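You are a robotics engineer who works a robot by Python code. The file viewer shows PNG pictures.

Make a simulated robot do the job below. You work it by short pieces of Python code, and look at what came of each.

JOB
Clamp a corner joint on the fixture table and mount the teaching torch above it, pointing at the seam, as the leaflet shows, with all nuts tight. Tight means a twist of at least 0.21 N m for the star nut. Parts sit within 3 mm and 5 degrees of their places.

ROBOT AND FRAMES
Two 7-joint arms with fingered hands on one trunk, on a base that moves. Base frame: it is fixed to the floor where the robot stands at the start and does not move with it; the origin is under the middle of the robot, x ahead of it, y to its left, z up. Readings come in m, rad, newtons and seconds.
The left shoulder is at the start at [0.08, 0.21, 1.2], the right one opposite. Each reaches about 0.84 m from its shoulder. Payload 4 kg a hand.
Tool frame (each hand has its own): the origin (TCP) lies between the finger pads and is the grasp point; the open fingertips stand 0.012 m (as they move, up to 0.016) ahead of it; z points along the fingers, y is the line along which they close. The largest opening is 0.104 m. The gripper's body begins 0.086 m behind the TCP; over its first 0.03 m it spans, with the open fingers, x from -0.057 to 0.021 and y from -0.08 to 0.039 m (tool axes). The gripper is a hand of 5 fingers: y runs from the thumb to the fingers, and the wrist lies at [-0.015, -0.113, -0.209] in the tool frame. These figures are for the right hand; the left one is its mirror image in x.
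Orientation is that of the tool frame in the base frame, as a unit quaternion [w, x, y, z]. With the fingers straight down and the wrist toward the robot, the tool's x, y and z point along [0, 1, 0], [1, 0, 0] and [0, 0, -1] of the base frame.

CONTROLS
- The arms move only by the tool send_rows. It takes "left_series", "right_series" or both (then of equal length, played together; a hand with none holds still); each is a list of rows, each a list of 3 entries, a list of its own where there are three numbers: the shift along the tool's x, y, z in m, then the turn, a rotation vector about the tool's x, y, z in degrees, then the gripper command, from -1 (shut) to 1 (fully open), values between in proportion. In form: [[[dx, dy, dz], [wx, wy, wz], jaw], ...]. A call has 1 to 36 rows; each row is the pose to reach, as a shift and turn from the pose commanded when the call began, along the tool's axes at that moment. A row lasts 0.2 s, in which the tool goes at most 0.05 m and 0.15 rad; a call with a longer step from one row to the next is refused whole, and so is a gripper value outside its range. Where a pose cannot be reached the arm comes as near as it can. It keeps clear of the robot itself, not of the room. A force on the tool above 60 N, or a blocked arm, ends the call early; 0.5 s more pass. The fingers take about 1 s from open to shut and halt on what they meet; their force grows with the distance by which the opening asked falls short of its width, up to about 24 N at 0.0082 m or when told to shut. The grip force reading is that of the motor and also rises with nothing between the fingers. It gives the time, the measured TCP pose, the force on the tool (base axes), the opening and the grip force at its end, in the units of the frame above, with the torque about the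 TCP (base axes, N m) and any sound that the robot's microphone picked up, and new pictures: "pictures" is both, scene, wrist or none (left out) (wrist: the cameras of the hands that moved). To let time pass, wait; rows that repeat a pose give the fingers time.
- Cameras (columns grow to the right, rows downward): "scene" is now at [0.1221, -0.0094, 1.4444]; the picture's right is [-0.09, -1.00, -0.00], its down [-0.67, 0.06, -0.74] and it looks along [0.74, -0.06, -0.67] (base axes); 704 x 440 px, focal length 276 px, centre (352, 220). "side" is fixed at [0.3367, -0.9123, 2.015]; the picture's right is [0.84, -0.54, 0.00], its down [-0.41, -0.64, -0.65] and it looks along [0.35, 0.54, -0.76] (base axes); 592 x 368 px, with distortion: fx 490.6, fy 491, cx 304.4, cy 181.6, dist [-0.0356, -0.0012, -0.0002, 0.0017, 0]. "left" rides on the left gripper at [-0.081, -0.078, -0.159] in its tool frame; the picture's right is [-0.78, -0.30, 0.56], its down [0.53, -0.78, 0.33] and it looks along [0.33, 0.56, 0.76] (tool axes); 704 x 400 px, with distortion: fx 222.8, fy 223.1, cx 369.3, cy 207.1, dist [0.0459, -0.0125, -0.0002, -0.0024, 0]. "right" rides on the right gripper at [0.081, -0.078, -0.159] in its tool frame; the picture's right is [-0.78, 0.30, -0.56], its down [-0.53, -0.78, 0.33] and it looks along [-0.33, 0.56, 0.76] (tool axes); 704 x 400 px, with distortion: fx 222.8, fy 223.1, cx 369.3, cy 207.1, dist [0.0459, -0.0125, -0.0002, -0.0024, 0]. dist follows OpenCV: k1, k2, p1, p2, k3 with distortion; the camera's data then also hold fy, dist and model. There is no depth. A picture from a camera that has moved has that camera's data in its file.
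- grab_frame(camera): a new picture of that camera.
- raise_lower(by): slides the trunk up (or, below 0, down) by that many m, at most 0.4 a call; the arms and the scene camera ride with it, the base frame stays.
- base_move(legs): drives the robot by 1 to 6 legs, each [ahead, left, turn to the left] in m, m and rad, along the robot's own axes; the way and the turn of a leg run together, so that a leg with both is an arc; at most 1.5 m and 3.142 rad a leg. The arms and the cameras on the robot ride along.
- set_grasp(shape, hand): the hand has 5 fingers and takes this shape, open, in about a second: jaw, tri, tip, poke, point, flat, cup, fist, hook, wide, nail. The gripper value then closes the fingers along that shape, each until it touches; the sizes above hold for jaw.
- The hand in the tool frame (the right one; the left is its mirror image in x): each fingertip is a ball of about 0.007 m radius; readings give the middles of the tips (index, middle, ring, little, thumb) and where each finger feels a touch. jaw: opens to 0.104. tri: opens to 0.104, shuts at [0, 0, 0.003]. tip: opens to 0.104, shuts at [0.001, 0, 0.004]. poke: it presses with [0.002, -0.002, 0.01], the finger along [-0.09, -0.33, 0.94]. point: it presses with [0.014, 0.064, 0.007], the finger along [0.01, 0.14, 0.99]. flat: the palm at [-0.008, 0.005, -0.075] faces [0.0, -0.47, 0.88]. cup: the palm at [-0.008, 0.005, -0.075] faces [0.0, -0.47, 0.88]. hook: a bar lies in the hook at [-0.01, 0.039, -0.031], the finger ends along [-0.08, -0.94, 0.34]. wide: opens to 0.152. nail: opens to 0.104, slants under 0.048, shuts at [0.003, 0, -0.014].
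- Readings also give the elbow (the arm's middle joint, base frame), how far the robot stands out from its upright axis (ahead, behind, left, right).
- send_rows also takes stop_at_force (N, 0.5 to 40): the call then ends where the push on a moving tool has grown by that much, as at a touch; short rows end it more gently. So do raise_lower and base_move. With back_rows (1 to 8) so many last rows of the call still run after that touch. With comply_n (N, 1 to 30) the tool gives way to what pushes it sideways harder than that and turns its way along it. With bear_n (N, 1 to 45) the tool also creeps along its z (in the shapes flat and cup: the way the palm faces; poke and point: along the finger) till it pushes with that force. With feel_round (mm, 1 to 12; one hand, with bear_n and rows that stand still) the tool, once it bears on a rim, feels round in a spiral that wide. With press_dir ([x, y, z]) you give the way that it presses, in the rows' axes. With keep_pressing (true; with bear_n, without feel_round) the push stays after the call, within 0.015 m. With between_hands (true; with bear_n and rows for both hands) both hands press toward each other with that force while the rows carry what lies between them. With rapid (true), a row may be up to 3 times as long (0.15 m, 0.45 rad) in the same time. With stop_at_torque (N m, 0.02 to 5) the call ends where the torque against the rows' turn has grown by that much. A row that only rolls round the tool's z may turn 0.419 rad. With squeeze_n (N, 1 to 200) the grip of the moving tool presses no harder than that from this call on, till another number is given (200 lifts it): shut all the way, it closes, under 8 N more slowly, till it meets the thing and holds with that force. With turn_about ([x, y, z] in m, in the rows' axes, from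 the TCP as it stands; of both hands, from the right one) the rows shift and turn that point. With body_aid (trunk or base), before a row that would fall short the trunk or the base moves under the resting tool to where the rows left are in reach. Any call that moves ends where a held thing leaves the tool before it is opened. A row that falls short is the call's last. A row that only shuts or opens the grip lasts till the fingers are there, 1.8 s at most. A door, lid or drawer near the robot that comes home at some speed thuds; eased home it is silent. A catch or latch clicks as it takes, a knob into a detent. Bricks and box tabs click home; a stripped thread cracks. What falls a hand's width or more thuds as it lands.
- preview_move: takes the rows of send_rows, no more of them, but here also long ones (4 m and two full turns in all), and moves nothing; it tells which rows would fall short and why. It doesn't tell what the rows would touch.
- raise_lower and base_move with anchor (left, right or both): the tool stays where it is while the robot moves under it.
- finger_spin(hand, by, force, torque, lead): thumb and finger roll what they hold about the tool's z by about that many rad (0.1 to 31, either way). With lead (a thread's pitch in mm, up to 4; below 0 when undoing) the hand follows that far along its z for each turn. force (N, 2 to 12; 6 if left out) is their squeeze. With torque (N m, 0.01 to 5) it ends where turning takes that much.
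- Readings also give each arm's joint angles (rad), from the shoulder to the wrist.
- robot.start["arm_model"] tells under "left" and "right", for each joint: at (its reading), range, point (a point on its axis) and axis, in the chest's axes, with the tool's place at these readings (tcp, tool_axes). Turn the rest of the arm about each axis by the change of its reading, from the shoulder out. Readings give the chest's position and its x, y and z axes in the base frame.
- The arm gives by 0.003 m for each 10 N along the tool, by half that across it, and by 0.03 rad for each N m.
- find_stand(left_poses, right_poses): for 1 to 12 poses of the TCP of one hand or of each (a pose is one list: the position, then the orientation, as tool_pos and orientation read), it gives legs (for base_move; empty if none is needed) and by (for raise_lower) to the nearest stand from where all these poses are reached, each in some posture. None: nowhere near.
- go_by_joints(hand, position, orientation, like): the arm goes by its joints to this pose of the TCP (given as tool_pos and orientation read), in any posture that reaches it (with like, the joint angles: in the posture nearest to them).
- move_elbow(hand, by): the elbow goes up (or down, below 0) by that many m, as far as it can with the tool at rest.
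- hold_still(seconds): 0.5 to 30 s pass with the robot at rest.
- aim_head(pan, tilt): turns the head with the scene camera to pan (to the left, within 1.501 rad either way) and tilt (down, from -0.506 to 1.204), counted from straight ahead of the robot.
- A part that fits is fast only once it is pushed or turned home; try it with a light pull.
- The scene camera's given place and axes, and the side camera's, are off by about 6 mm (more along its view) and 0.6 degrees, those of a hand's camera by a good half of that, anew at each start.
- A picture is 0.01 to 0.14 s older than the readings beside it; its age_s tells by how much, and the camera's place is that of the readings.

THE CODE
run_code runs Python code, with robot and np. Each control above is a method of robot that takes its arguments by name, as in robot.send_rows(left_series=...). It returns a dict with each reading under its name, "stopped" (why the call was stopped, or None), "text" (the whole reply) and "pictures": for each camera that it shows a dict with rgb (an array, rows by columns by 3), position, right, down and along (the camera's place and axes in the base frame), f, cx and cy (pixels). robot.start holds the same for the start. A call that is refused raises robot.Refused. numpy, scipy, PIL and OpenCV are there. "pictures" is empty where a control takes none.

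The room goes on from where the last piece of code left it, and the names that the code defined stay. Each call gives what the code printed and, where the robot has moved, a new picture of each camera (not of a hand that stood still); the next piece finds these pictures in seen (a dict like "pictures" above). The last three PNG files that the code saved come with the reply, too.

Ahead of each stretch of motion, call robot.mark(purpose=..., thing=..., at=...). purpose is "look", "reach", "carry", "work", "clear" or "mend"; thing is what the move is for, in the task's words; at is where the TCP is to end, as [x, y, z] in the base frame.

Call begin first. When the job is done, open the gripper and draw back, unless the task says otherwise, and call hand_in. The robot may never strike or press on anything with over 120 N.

Request:
begin()

```text
The code runs in /workdir/runs/start0.
t: 0.0
left_tool_pos: [0.585, 0.0918, 1.1989]
left_orientation: [-0.001, 0.707, 0.707, 0.0]
left_force: [0.5, 0.3, -1.1]
left_wrist_torque: [0.0, 0.02, -0.03]
left_grip_width: 0.1038
left_gripper_force: 0.1
left_shape: jaw
left_fingertips: [[-0.0062, 0.0579, 0.0027], [0.0111, 0.0585, 0.0035], [0.028, 0.06, 0.0001], [0.0426, 0.057, -0.0185], [-0.0004, -0.059, 0.0028]]
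left_joint angles: [-0.421, 1.424, 0.241, 1.302, -0.469, -2.018, -0.051]
left_elbow: [0.3486, 0.0871, 1.1389]
right_tool_pos: [0.4835, -0.3741, 1.085]
right_orientation: [-0.001, 0.707, 0.707, 0.0]
right_force: [0.0, -0.2, 0.7]
right_wrist_torque: [0.03, -0.02, 0.03]
right_grip_width: 0.1038
right_gripper_force: 0.1
right_shape: jaw
right_fingertips: [[0.0063, 0.057, 0.0035], [-0.0109, 0.0596, 0.0036], [-0.0275, 0.0596, 0.0], [-0.043, 0.0565, -0.0188], [0.0, -0.0589, 0.0027]]
right_joint angles: [0.81, 0.998, -0.318, 1.763, 0.661, -2.016, -0.04]
right_elbow: [0.2414, -0.3887, 1.021]
trunk travel left (down, up): [-0.575, 0.265]
robot x, y, heading: [0.0016, 0.0004, -0.001]
stands out: [0.661, 0.27, 0.294, 0.458]
chest position: [0.0043, -0.0006, 1.2008]
chest axes: [[1.0, 0.0, -0.003], [0.0, 1.0, 0.0012], [0.003, -0.0012, 1.0]]
head pan, tilt: [-0.087, 0.728]
at 0 s; pictures: scene, right, left, side
```

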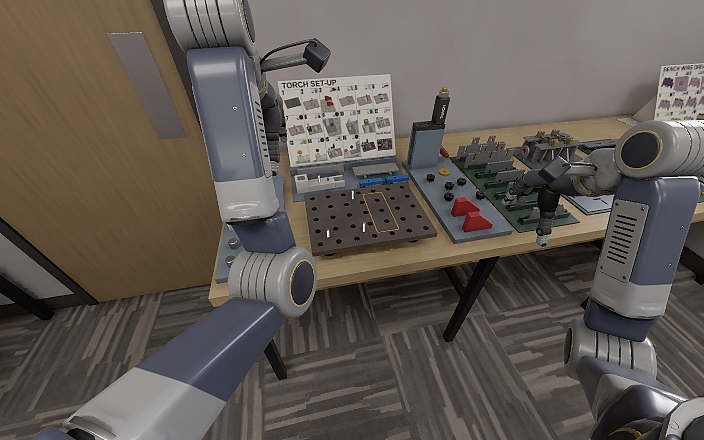

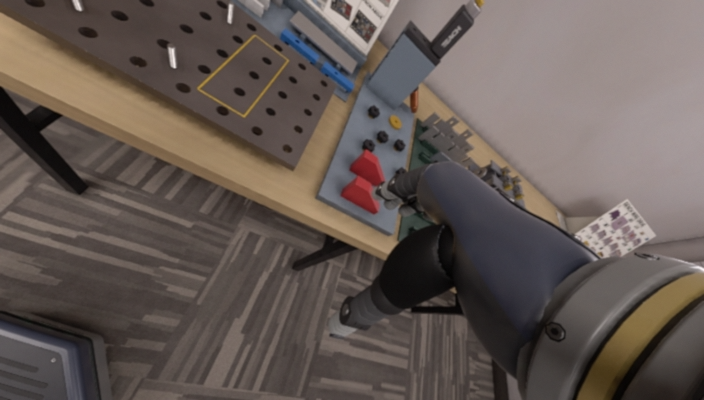

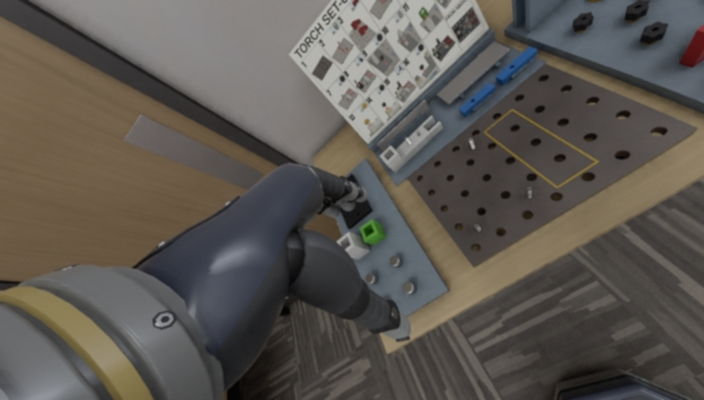

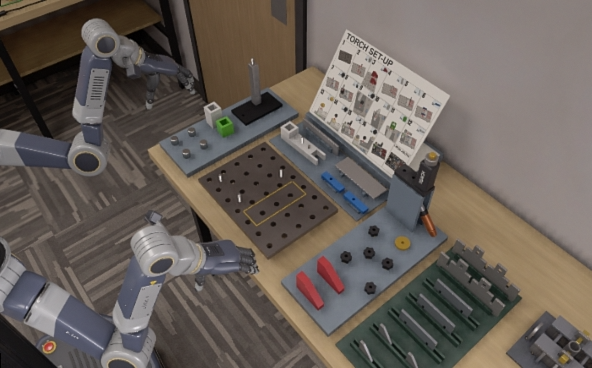

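```python
import cv2, os
from PIL import Image
print(robot.start.keys())
for k,v in robot.start['pictures'].items():
    print(k,{a:(b if a!='rgb' else b.shape) for a,b in v.items()})
def crop(p,box,s,name):
    im=p['rgb'] if isinstance(p,dict) else p
    x0,y0,x1,y1=box
    c=cv2.resize(im[y0:y1,x0:x1],None,fx=s,fy=s,interpolation=cv2.INTER_CUBIC)
    Image.fromarray(c).save(name)
P=robot.start['pictures']
crop(P['scene'],(265,60,415,180),8,'a.png')
crop(P['side'],(295,20,460,190),6,'b.png')
crop(P['side'],(140,40,460,340),4,'c.png')
print(robot.start['arm_model'])
```

```text
dict_keys(['stopped', 'text', 't', 'left_tool_pos', 'left_orientation', 'left_force', 'left_wrist_torque', 'left_grip_width', 'left_gripper_force', 'left_shape', 'left_fingertips', 'left_joint angles', 'left_elbow', 'right_tool_pos', 'right_orientation', 'right_force', 'right_wrist_torque', 'right_grip_width', 'right_gripper_force', 'right_shape', 'right_fingertips', 'right_joint angles', 'right_elbow', 'trunk travel left (down, up)', 'robot x, y, heading', 'stands out', 'chest position', 'chest axes', 'head pan, tilt', 'pictures', 'arm_model'])
scene {'position': array([ 0.1221, -0.0094,  1.4444]), 'right': array([-8.770e-02, -9.962e-01, -9.000e-04]), 'down': array([-0.665 ,  0.0592, -0.7445]), 'along': array([ 0.7417, -0.0647, -0.6676]), 'f': 275.6, 'cx': 352.0, 'cy': 220.0, 'age_s': 0.02, 'rgb': (440, 704, 3)}
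right {'position': array([ 0.4061, -0.2921,  1.2412]), 'right': array([ 0.298 , -0.7757,  0.5563]), 'down': array([-0.776 , -0.5363, -0.332 ]), 'along': array([ 0.5559, -0.3327, -0.7618]), 'f': 222.8, 'cx': 369.3, 'cy': 207.1, 'fy': 223.1, 'dist': array([ 0.0459, -0.0125, -0.0002, -0.0024,  0.    ]), 'model': 'radial', 'age_s': 0.014, 'rgb': (400, 704, 3)}
left {'position': array([0.5072, 0.0091, 1.36  ]), 'right': array([-0.2962, -0.7763, -0.5564]), 'down': array([-0.7773,  0.5345, -0.3319]), 'along': array([ 0.555 ,  0.3341, -0.7618]), 'f': 222.8, 'cx': 369.3, 'cy': 207.1, 'fy': 223.1, 'dist': array([ 0.0459, -0.0125, -0.0002, -0.0024,  0.    ]), 'model': 'radial', 'age_s': 0.016, 'rgb': (400, 704, 3)}
side {'position': array([ 0.3367, -0.9123,  2.015 ]), 'right': array([ 0.8385, -0.5449,  0.    ]), 'down': array([-0.4146, -0.6378, -0.6491]), 'along': array([ 0.3537,  0.5442, -0.7607]), 'f': 490.6, 'cx': 304.4, 'cy': 181.6, 'fy': 491.0, 'dist': array([-0.0356, -0.0012, -0.0002,  0.0017,  0.    ]), 'model': 'radial', 'age_s': 0.019, 'rgb': (368, 592, 3)}
{'left': {'at': [-0.42132, 1.42419, 0.24068, 1.30167, -0.46967, -2.01673, -0.05114], 'range': [[-1.8675, 1.8675], [-1.15192, 2.16421], [-2.56563, 2.56563], [0.03491, 2.56563], [-2.86234, 2.86234], [-2.00713, 2.00713], [-3.00197, 3.00197]], 'point': [[0.0763, 0.2115, 0.0701], [0.0765, 0.2114, 0.0001], [0.1577, 0.175, -0.0128], [0.3429, 0.0868, -0.062], [0.3705, 0.1, 0.0311], [0.4636, 0.1096, 0.2124], [0.5059, 0.1096, 0.1567]], 'axis': [[-0.003, 0.0012, 1.0], [-0.4089, -0.9126, -0.0001], [-0.9032, 0.4047, 0.143], [-0.366, -0.9002, 0.2358], [-0.4562, -0.0473, -0.8886], [0.0407, -0.9987, 0.0322], [-0.6052, 0.001, 0.796]], 'slides': [False, False, False, False, False, False, False], 'tcp': [0.5779, 0.0944, 0.0037], 'tool_axes':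 [[0.0, 1.0, -0.0013], [1.0, 0.0, 0.0043], [0.0043, -0.0013, -1.0]]}, 'right': {'at': [0.80948, 0.9978, -0.31817, 1.76331, 0.66113, -2.01516, -0.04084], 'range': [[-1.8675, 1.8675], [-1.15192, 2.16421], [-2.56563, 2.56563], [0.03491, 2.56563], [-2.86234, 2.86234], [-2.00713, 2.00713], [-3.00197, 3.00197]], 'point': [[0.0762, -0.2085, 0.0706], [0.0765, -0.2086, 0.0006], [0.1288, -0.2634, -0.048], [0.2393, -0.3882, -0.1773], [0.2695, -0.3791, -0.0845], [0.3629, -0.3866, 0.0967], [0.4052, -0.3866, 0.041]], 'axis': [[0.003, -0.0012, -1.0], [-0.7239, -0.6899, -0.0013], [0.5813, -0.6089, -0.5397], [-0.5713, -0.7777, 0.2621], [0.4574, -0.0366, 0.8885], [-0.0326, -0.9992, -0.0243], [0.6057, -0.0004, -0.7957]], 'slides': [False, False, False, False, False, False, False], 'tcp': [0.4773, -0.3717, -0.1119], 'tool_axes': [[0.0001, 1.0, -0.0004], [1.0, -0.0001, 0.0048], [0.0048, -0.0004, -1.0]]}}
at 0 s; pictures: a.png, b.png, c.png
```

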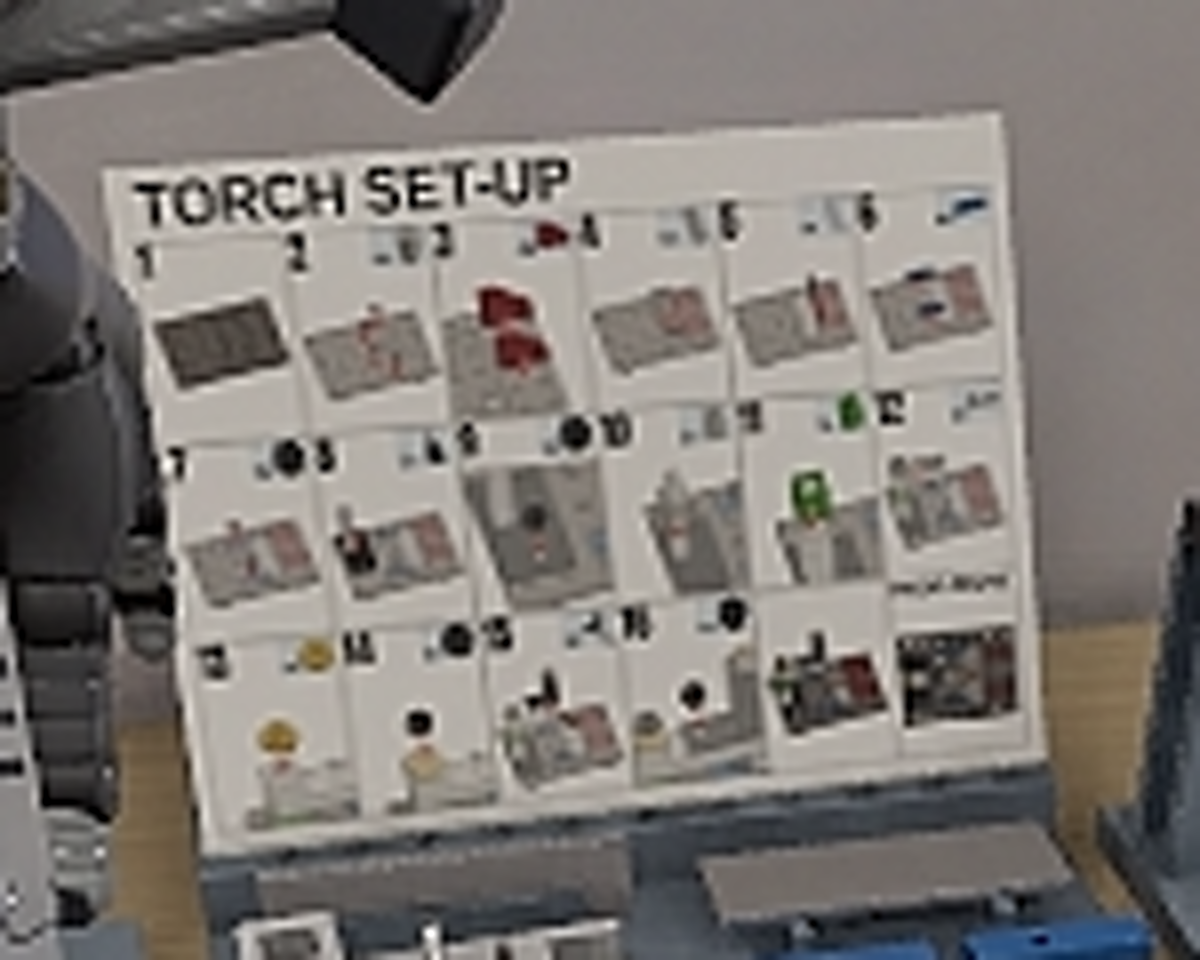

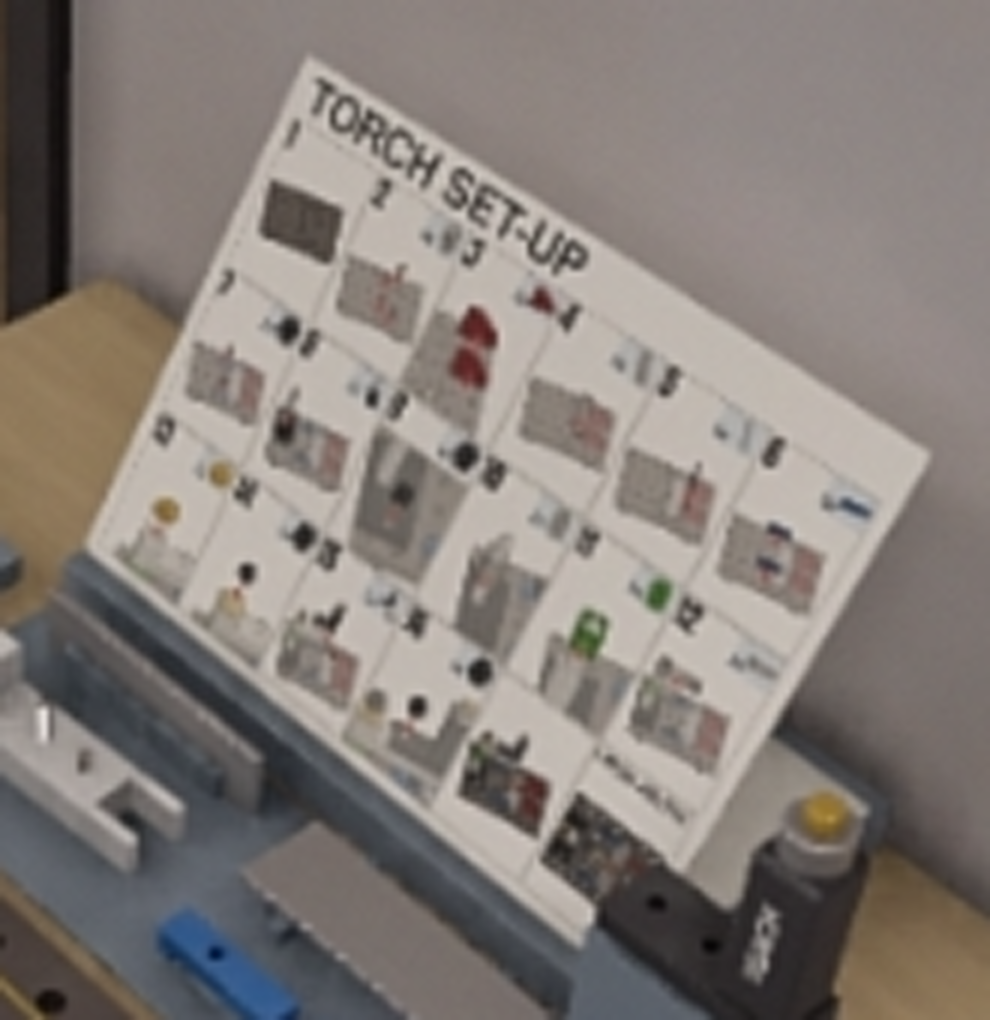

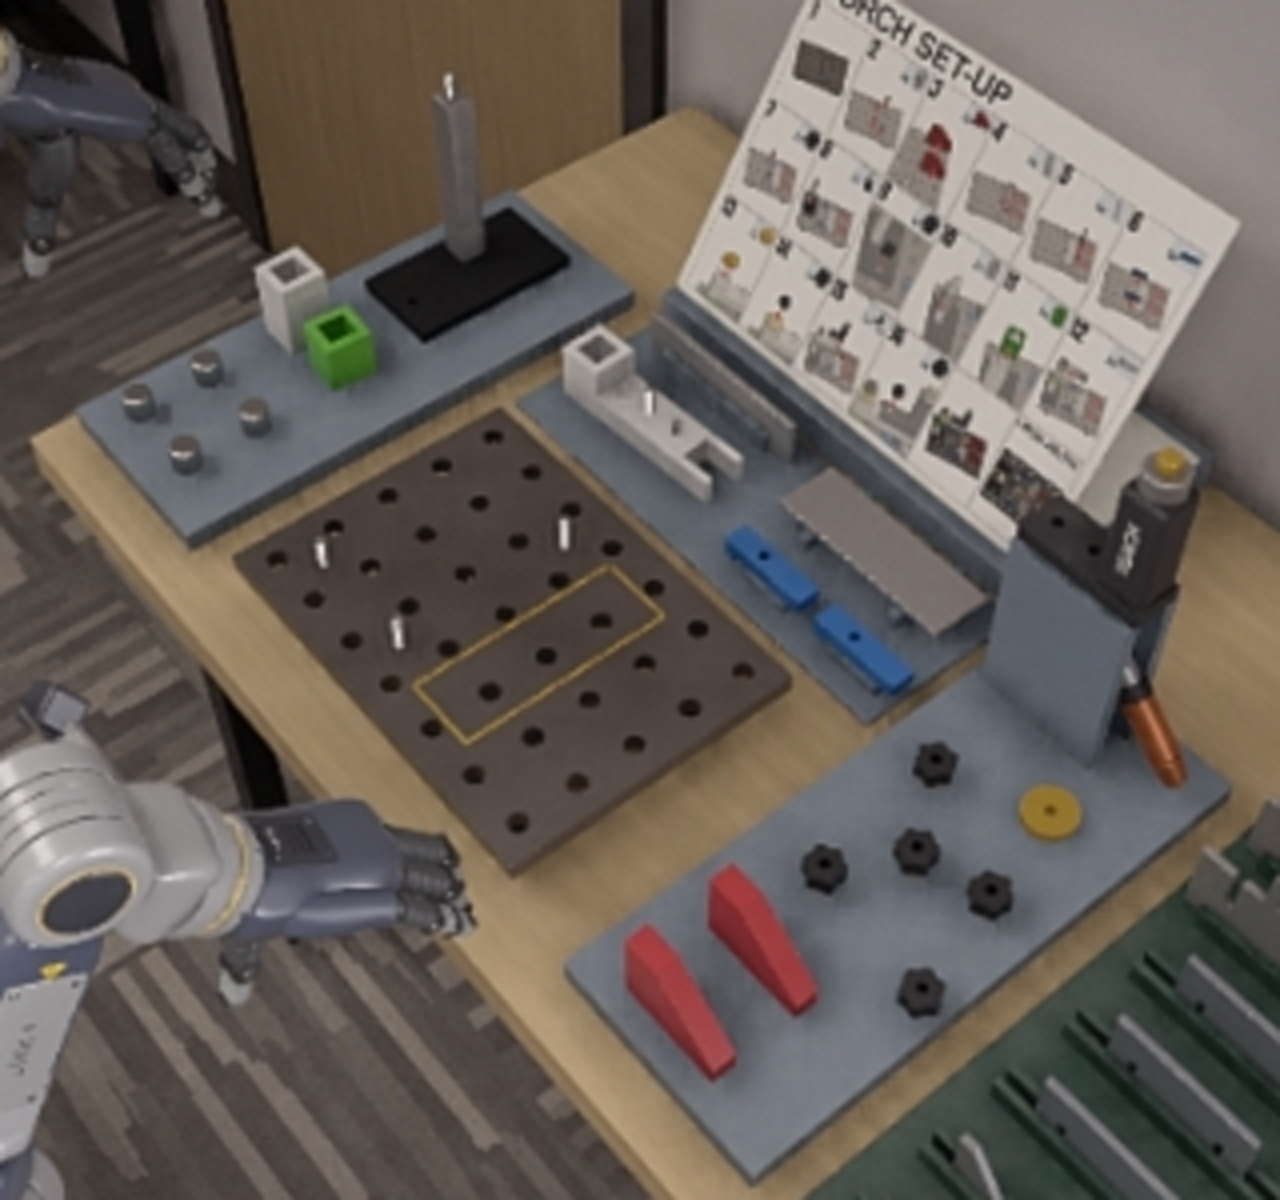

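```python
from scipy.spatial.transform import Rotation as Rot, Slerp
from scipy.optimize import least_squares
np.set_printoptions(precision=4,suppress=True,linewidth=160)
def camR(p):
    R=np.stack([p['right'],p['down'],p['along']],1)
    u,s,vt=np.linalg.svd(R); return u@vt
def Kd(p):
    K=np.array([[p['f'],0,p['cx']],[0,p.get('fy',p['f']),p['cy']],[0,0,1.]])
    return K,np.array(p.get('dist',np.zeros(5)),float)
def proj(p,X):
    X=np.atleast_2d(np.array(X,float)); R=camR(p); K,d=Kd(p)
    Xc=(X-p['position'])@R
    uv,_=cv2.projectPoints(Xc.reshape(-1,1,3),np.zeros(3),np.zeros(3),K,d)
    return uv.reshape(-1,2)
def ray(p,uv):
    K,d=Kd(p); uv=np.array(uv,float).reshape(-1,1,2)
    n=cv2.undistortPointsIter(uv,K,d,None,None,(3,50,1e-9)).reshape(-1,2)
    v=np.c_[n,np.ones(len(n))]@camR(p).T
    return v/np.linalg.norm(v,axis=1,keepdims=True)
def onz(p,uv,z):
    v=ray(p,uv); t=(z-p['position'][2])/v[:,2]
    return p['position']+v*t[:,None]
def tri(*obs):
    A=np.zeros((3,3)); b=np.zeros(3)
    for p,uv in obs:
        v=ray(p,uv)[0]; M=np.eye(3)-np.outer(v,v); A+=M; b+=M@p['position']
    X=np.linalg.solve(A,b)
    return X,[np.round(proj(p,X)[0]-uv,1) for p,uv in obs]
def avg(cam,n=8):
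    ps=[robot.grab_frame(camera=cam)['pictures'][cam] for i in range(n)]
    p=dict(ps[-1]); p['rgb']=np.clip(np.mean([q['rgb'].astype(float) for q in ps],0)+.5,0,255).astype(np.uint8)
    return p
r=robot.grab_frame(camera='scene'); print(r.keys(), r['text'])
S0=avg('scene'); D0=avg('side'); L0=avg('left'); R0=avg('right')
def cropg(p,box,s,name,step=10,pts=None,gamma=1.0):
    im=p['rgb'] if isinstance(p,dict) else p
    x0,y0,x1,y1=box
    c=cv2.resize(im[y0:y1,x0:x1],None,fx=s,fy=s,interpolation=cv2.INTER_CUBIC).copy()
    if gamma!=1: c=(255*(c/255.)**gamma).astype(np.uint8)
    if step:
        for x in range((x0//step+1)*step,x1,step):
            X=int((x-x0+.5)*s); cv2.line(c,(X,0),(X,8),(255,255,0),1); cv2.putText(c,str(x),(X-12,20),0,.35,(255,255,0),1)
        for y in range((y0//step+1)*step,y1,step):
            Y=int((y-y0+.5)*s); cv2.line(c,(0,Y),(8,Y),(255,255,0),1); cv2.putText(c,str(y),(10,Y+4),0,.35,(255,255,0),1)
    if pts is not None:
        for u,v in pts:
            cv2.drawMarker(c,(int((u-x0+.5)*s),int((v-y0+.5)*s)),(0,255,255),cv2.MARKER_CROSS,7,1)
    Image.fromarray(c).save(name)
cropg(S0,(280,140,520,270),6,'a.png')
cropg(L0,(320,0,704,300),4,'b.png',step=20)
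cropg(R0,(150,0,500,240),4,'c.png',step=20)
```

```text
dict_keys(['stopped', 'text', 'taken', 'pictures']) taken
at 0 s; pictures: a.png, b.png, c.png
```

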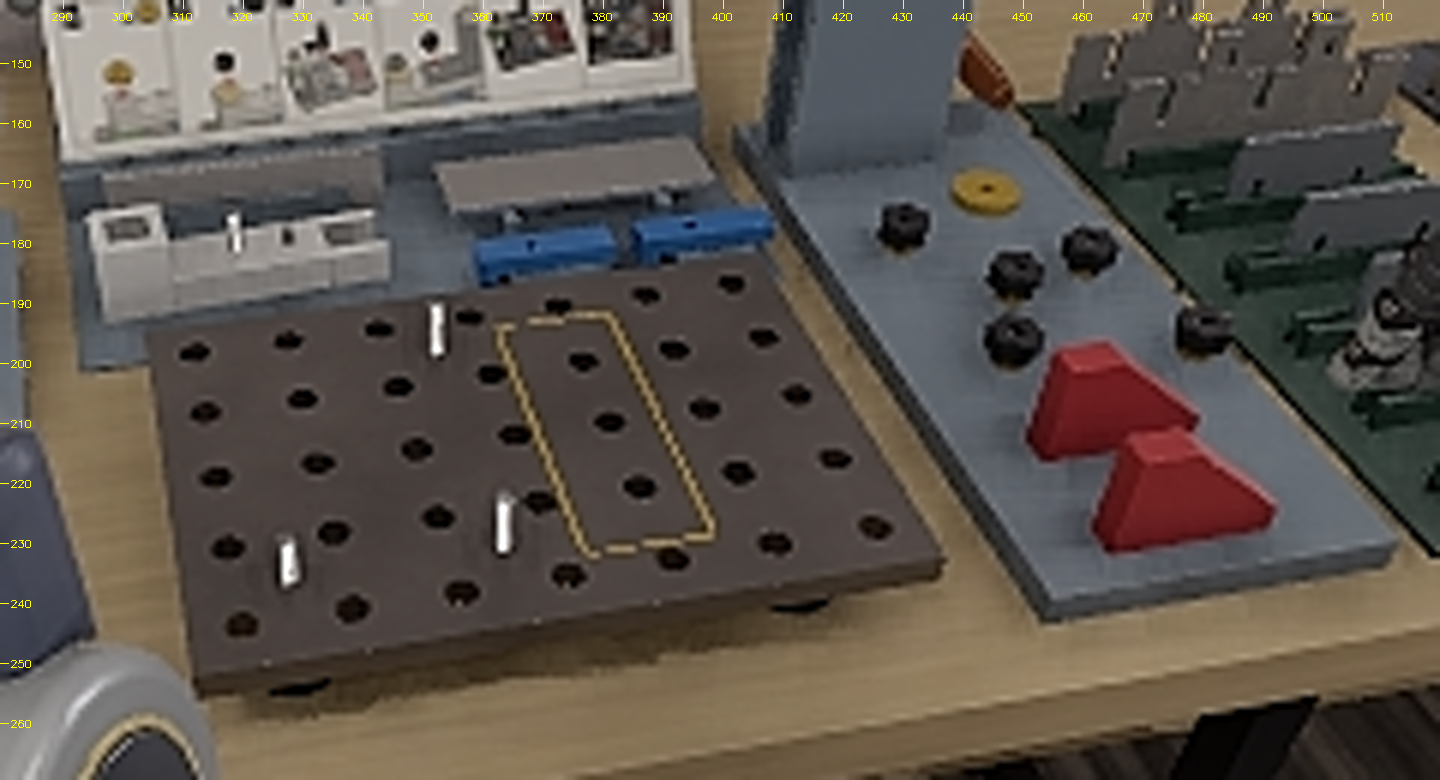

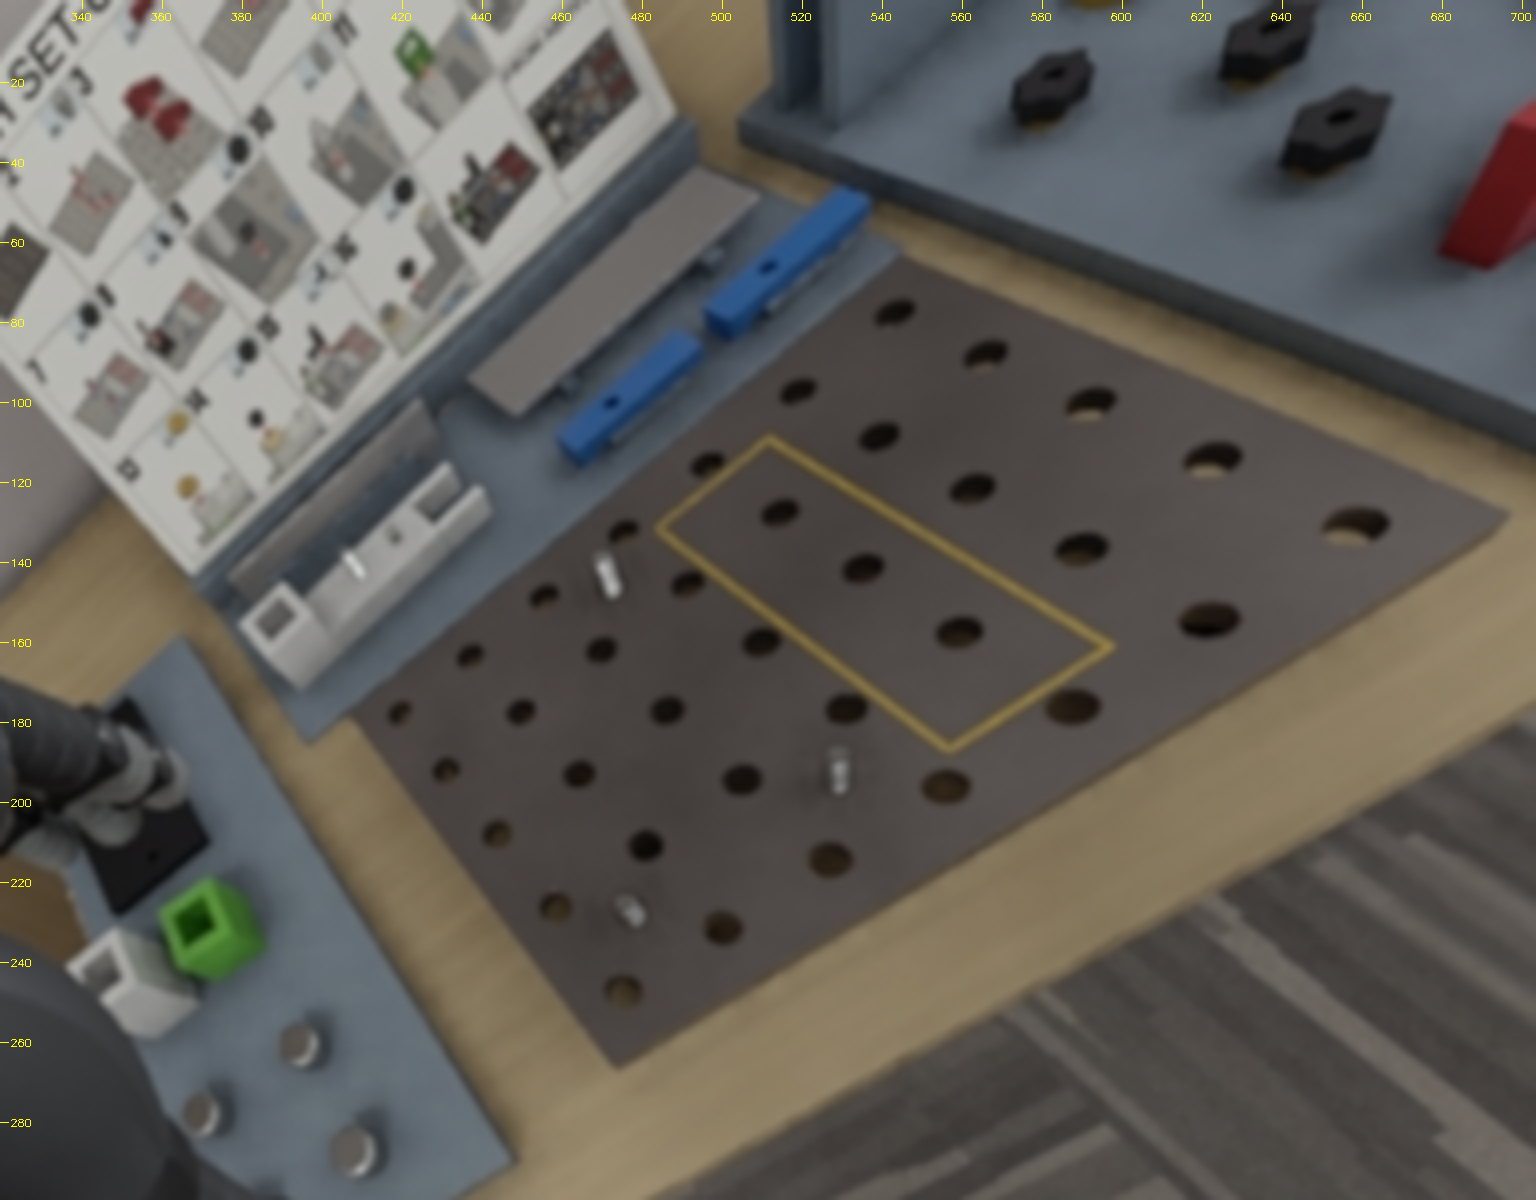

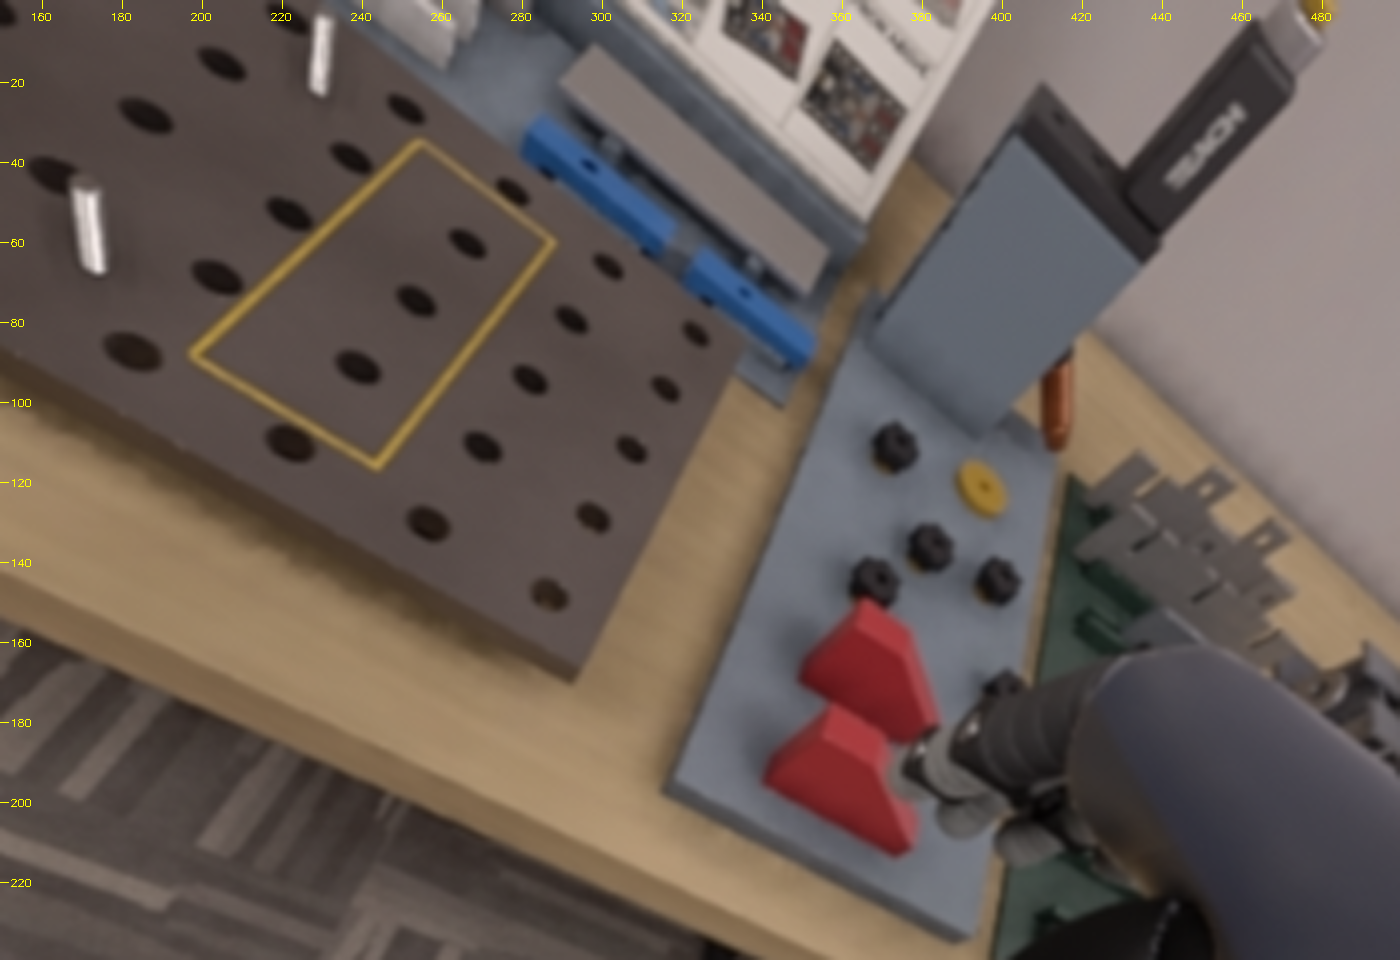

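```python
def cc(box,s,X,Y): return np.array([box[0]+X/s-.5, box[1]+Y/s-.5])
bS=(280,140);bL=(320,0);bR=(150,0);bD=(140,40)
# corner holes: near-left, near-right, far-left, far-right
o={'nl':[(S0,cc(bS,6,243,625)),(L0,cc(bL,4,624,991)),(D0,cc(bD,4,277,559))],
'nr':[(S0,cc(bS,6,875,526)),(L0,cc(bL,4,1356,525)),(R0,cc(bR,4,549,594)),(D0,cc(bD,4,518,823))],
'fl':[(S0,cc(bS,6,194,352)),(L0,cc(bL,4,400,713)),(D0,cc(bD,4,493,437))],
'fr':[(S0,cc(bS,6,731,284)),(L0,cc(bL,4,894,312)),(R0,cc(bR,4,696,333)),(D0,cc(bD,4,743,671))]}
H={}
for k,v in o.items():
    H[k],e=tri(*v); print(k,H[k],e)
print(np.linalg.norm(H['nl']-H['nr'])/6,np.linalg.norm(H['nl']-H['fl'])/4)
print('leaflet')
for a,b in [(((265,60),8,103,168),((295,20),6,308,55)),(((265,60),8,1000,112),((295,20),6,930,455)),(((265,60),8,205,860),((295,20),6,85,548)),(((265,60),8,1045,760),((295,20),6,585,940))]:
    print(tri((S0,cc(*a)),(D0,cc(*b))))
```

```text
nl [0.6164 0.032  0.9227] [array([-0.6,  0.4]), array([1.8, 0.5]), array([ 0.7, -0.8])]
nr [ 0.6499 -0.259   0.9184] [array([0.3, 2.2]), array([ 1.3, -0.1]), array([ 1.9, -1.6]), array([ 0.2, -1.3])]
fl [0.8116 0.0547 0.9229] [array([0.3, 0.4]), array([0.5, 0.3]), array([ 0.3, -0.9])]
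fr [ 0.8462 -0.2368  0.9179] [array([0.6, 1.8]), array([-0.2,  1.1]), array([ 1.7, -2.2]), array([ 0.1, -0.8])]
0.048837692394369685 0.04913375687304997
leaflet
(array([1.1866, 0.1584, 1.1617]), [array([0.5, 0.6]), array([-0.1, -0.8])])
(array([ 1.2361, -0.2512,  1.1601]), [array([0.8, 1.3]), array([-0., -2.])])
(array([1.0393, 0.1422, 0.9026]), [array([0.2, 0.3]), array([-0. , -0.3])])
(array([ 1.0694, -0.2578,  0.9231]), [array([-0.5, -0.8]), array([-0.2,  1.2])])
at 0 s; pictures: none, as the robot has not moved
```

```python
def blob(p,uv,r=5):
    g=p['rgb'].astype(float).mean(2); u,v=uv
    for it in range(3):
        x0,y0=int(round(u))-r,int(round(v))-r
        if x0<0 or y0<0 or x0+2*r+1>g.shape[1] or y0+2*r+1>g.shape[0]: return None
        w=g[y0:y0+2*r+1,x0:x0+2*r+1]; bg=np.median(np.r_[w[0],w[-1],w[:,0],w[:,-1]])
        d=np.clip(bg-w-0.25*(bg-w.min()),0,None)
        if d.sum()<20: return None
        yy,xx=np.mgrid[:2*r+1,:2*r+1]; u=x0+(d*xx).sum()/d.sum(); v=y0+(d*yy).sum()/d.sum()
    return np.array([u,v])
def gridpt(g,i,j):
    # i: rows ahead (-2..2), j: cols to the left (-3..3)
    c,s=np.cos(g[3]),np.sin(g[3]); return np.array([g[0]+g[4]*(c*i-s*j),g[1]+g[4]*(s*i+c*j),g[2]])
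g0=np.array([0.731,-0.102,0.92,np.radians(6.6),0.049])
cams={'S':S0,'D':D0,'L':L0,'R':R0}
ob={}
for k,p in cams.items():
    ob[k]=[]
    for i in range(-2,3):
        for j in range(-3,4):
            u0=proj(p,gridpt(g0,i,j))[0]
            b=blob(p,u0,r={'S':4,'D':4,'L':7,'R':8}[k])
            if b is not None and np.linalg.norm(b-u0)<4: ob[k].append((i,j,b))
def corr(p,d):
    q=dict(p); R=camR(p); R2=R@Rot.from_rotvec(d[3:6]).as_matrix()
    q['position']=p['position']+R@d[:3]; q['right'],q['down'],q['along']=R2.T; return q
def res(x):
    out=[]
    for n,(k,p) in enumerate(cams.items()):
        d=x[5+6*n:11+6*n]; q=corr(p,d)
        X=np.array([gridpt(x,i,j) for i,j,b in ob[k]]); U=np.array([b for i,j,b in ob[k]])
        out.append(((proj(q,X)-U)/0.3).ravel())
        sc=0.55 if k in 'LR' else 1
        out.append(d/(np.array([.0035,.0035,.006,.006,.006,.006])*sc))
    return np.concatenate(out)
sol=least_squares(res,np.r_[g0,np.zeros(24)],loss='soft_l1'); x=sol.x
print(x[:5],np.degrees(x[3])); print(x[5:].reshape(4,6)); print({k:len(v) for k,v in ob.items()},np.median(abs(sol.fun)))
G=x[:5].copy(); CC={k:corr(p,x[5+6*n:11+6*n]) for n,(k,p) in enumerate(cams.items())}
DC={k:x[5+6*n:11+6*n].copy() for n,k in enumerate(cams)}
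def F2W(P):
    P=np.array(P,float); R=Rot.from_euler('z',G[3]).as_matrix(); return P@R.T+G[:3]
def W2F(P):
    P=np.array(P,float); R=Rot.from_euler('z',G[3]).as_matrix(); return (P-G[:3])@R
def ortho(p,z,box,res_,name=None,step=0.05,gamma=1.0):
    # box in fixture frame: xmin,xmax,ymin,ymax ; picture up = +x, left = +y
    xs=np.arange(box[1],box[0],-res_); ys=np.arange(box[3],box[2],-res_)
    X,Y=np.meshgrid(xs,ys,indexing='ij'); P=F2W(np.stack([X,Y,0*X+z],-1).reshape(-1,3))
    uv=proj(p,P).reshape(X.shape+(2,)).astype(np.float32)
    Xc=((P-p['position'])@camR(p)); bad=((Xc[:,2]<0.01)|(np.hypot(Xc[:,0],Xc[:,1])>2.0*Xc[:,2])).reshape(X.shape); uv[bad]=-10
    im=cv2.remap(p['rgb'],uv[...,0],uv[...,1],cv2.INTER_CUBIC)
    if gamma!=1: im=(255*(im/255.)**gamma).astype(np.uint8)
    if step:
        for v in np.arange(np.ceil(box[0]/step)*step,box[1],step):
            r=int(round((box[1]-v)/res_)); cv2.line(im,(0,r),(10,r),(255,255,0),1); cv2.putText(im,'%d'%round(v*1000),(12,r+4),0,.4,(255,255,0),1)
        for v in np.arange(np.ceil(box[2]/step)*step,box[3],step):
            c=int(round((box[3]-v)/res_)); cv2.line(im,(c,0),(c,10),(255,255,0),1); cv2.putText(im,'%d'%round(v*1000),(c-12,24),0,.4,(255,255,0),1)
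    if name: Image.fromarray(im).save(name)
    return im
ortho(CC['D'],0,(-0.2,0.4,-0.45,0.4),0.0006,'a.png')
ortho(CC['S'],0,(-0.2,0.4,-0.45,0.4),0.0006,'b.png')
cropg(D0,(0,0,592,368),2,'c.png',step=50)
```

```text
[ 0.7349 -0.1021  0.9112  0.1102  0.0497] 6.313657622475981
[[-0.008  -0.0007 -0.0065 -0.0097  0.0085  0.008 ]
 [ 0.0005 -0.0008  0.0033 -0.0017  0.0028  0.0008]
 [ 0.001   0.001   0.0035 -0.0043  0.0026 -0.0038]
 [ 0.003   0.0001 -0.0006 -0.0002  0.0026 -0.0007]]
{'S': 35, 'D': 35, 'L': 35, 'R': 21} 0.28046784368162514
at 0 s; pictures: a.png, b.png, c.png
```

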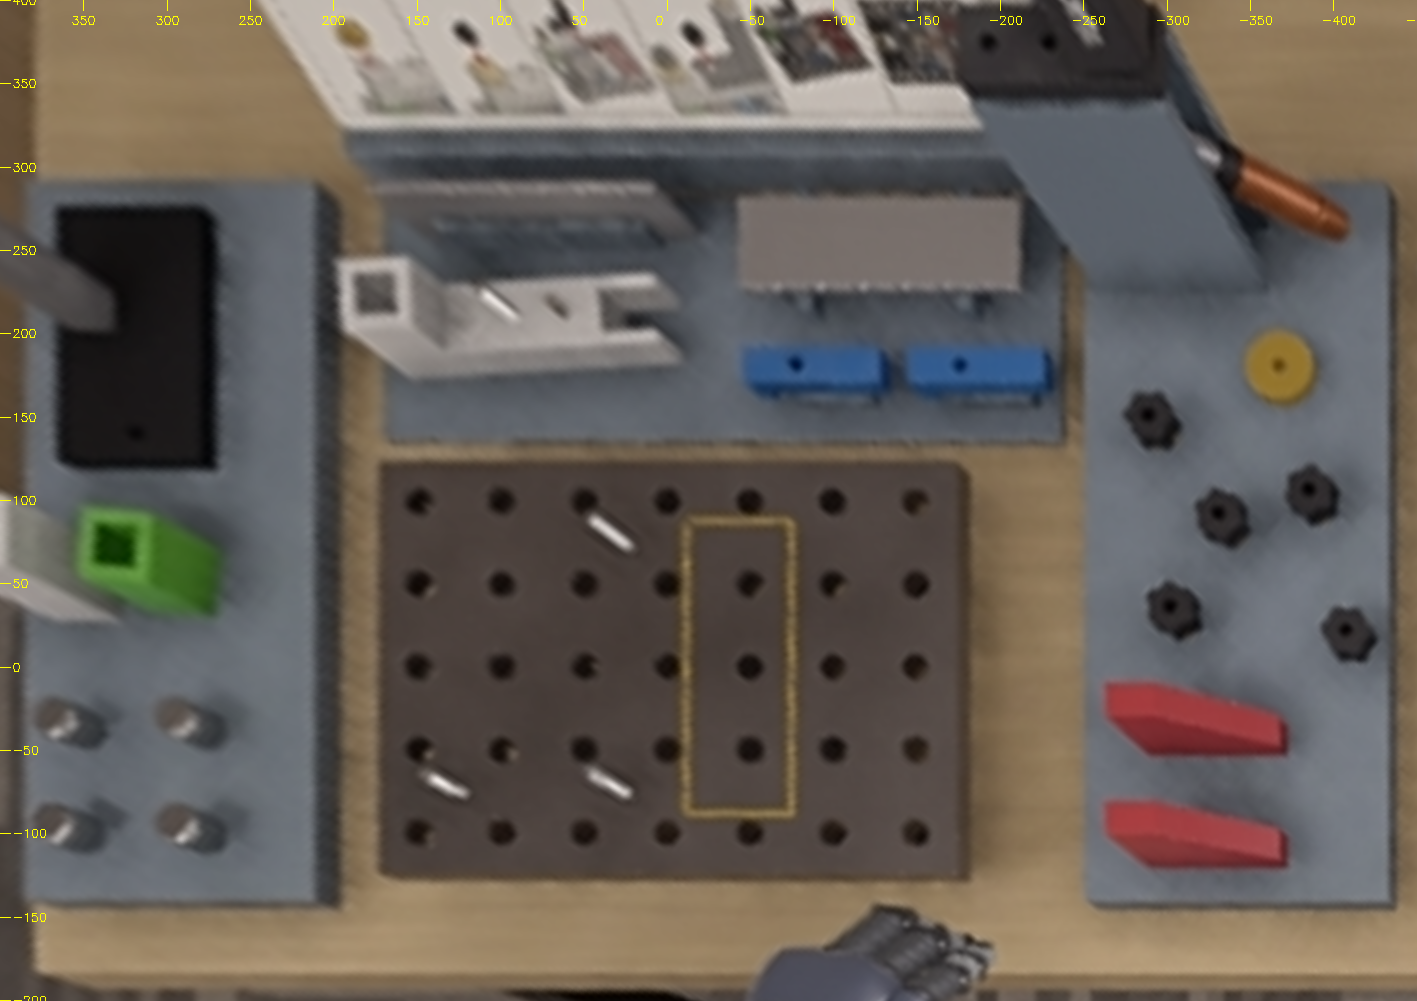

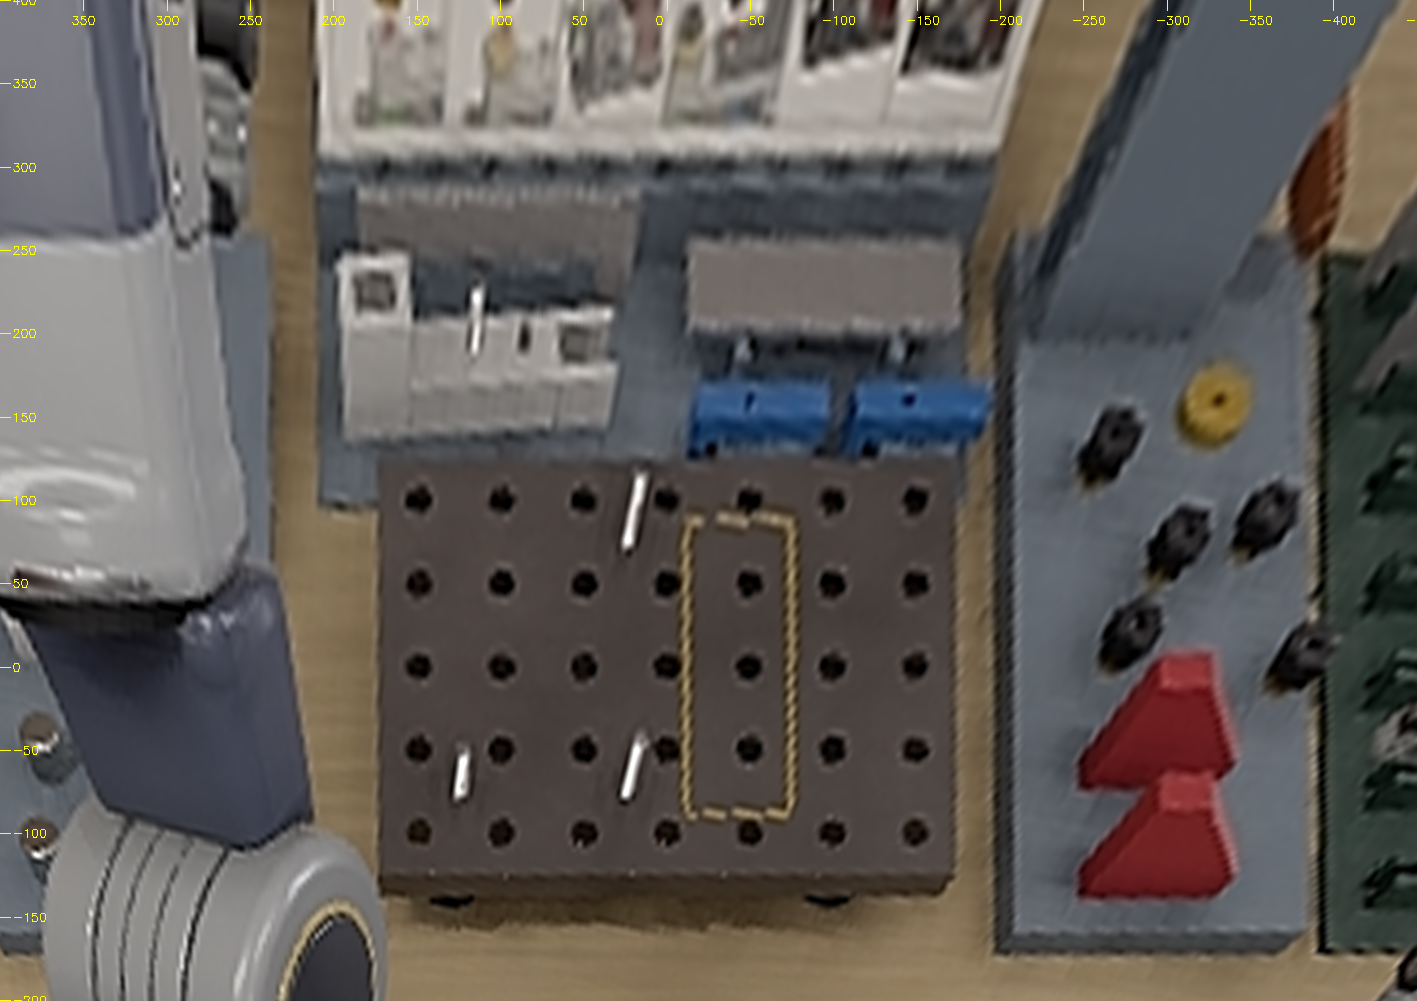

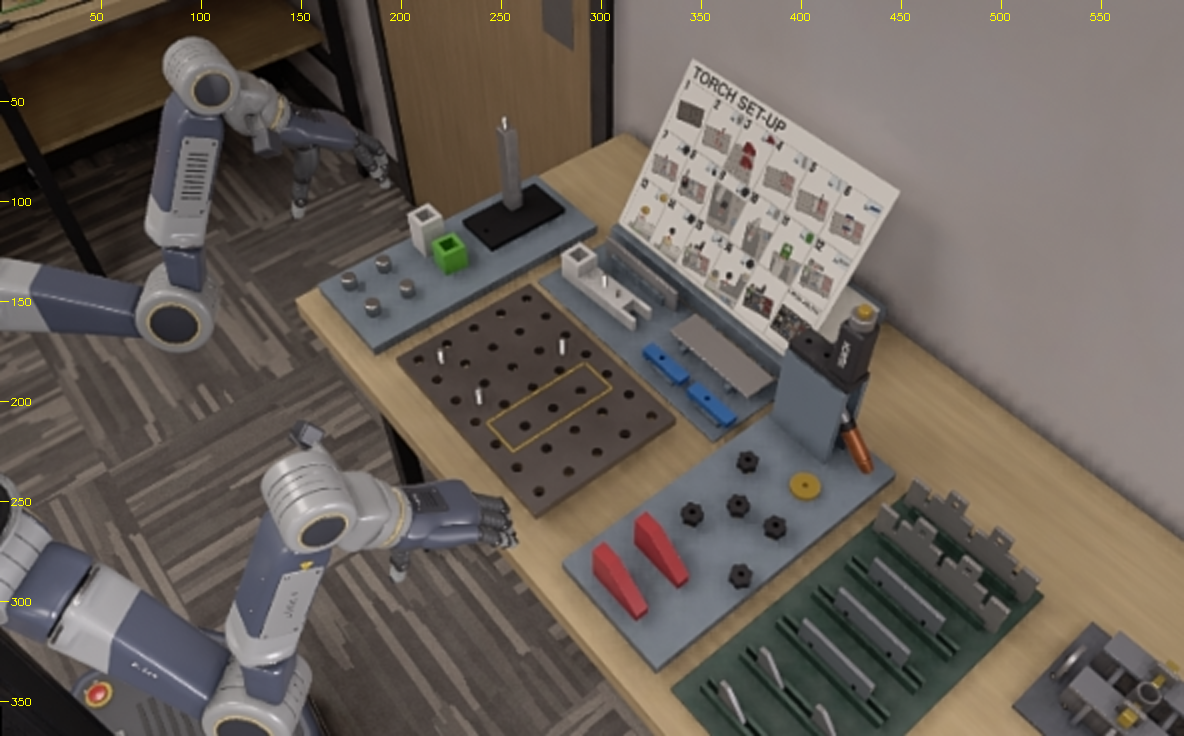

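```python
def res2(x):
    return np.r_[res(x),(x[4]-0.05)/1e-5]
sol=least_squares(res2,x,loss='soft_l1'); x=sol.x
print(x[:5],np.degrees(x[3])); print(x[5:].reshape(4,6))
G=x[:5].copy(); CC={k:corr(p,x[5+6*n:11+6*n]) for n,(k,p) in enumerate(cams.items())}
DC={k:x[5+6*n:11+6*n].copy() for n,k in enumerate(cams)}
cropg(D0,(150,50,310,185),8,'a.png')
cropg(D0,(260,110,460,250),7,'b.png')
cropg(S0,(390,80,520,250),7,'c.png')
```

```text
[ 0.7373 -0.1013  0.9077  0.11    0.05  ] 6.299834247047278
[[-0.0094  0.     -0.0078 -0.0101  0.0086  0.0082]
 [ 0.0016 -0.0003 -0.0017 -0.0017  0.0036  0.0006]
 [ 0.0001  0.0012  0.0048 -0.004   0.0021 -0.0036]
 [ 0.0027  0.0004  0.0005 -0.0005  0.0028 -0.0008]]
at 0 s; pictures: a.png, b.png, c.png
```

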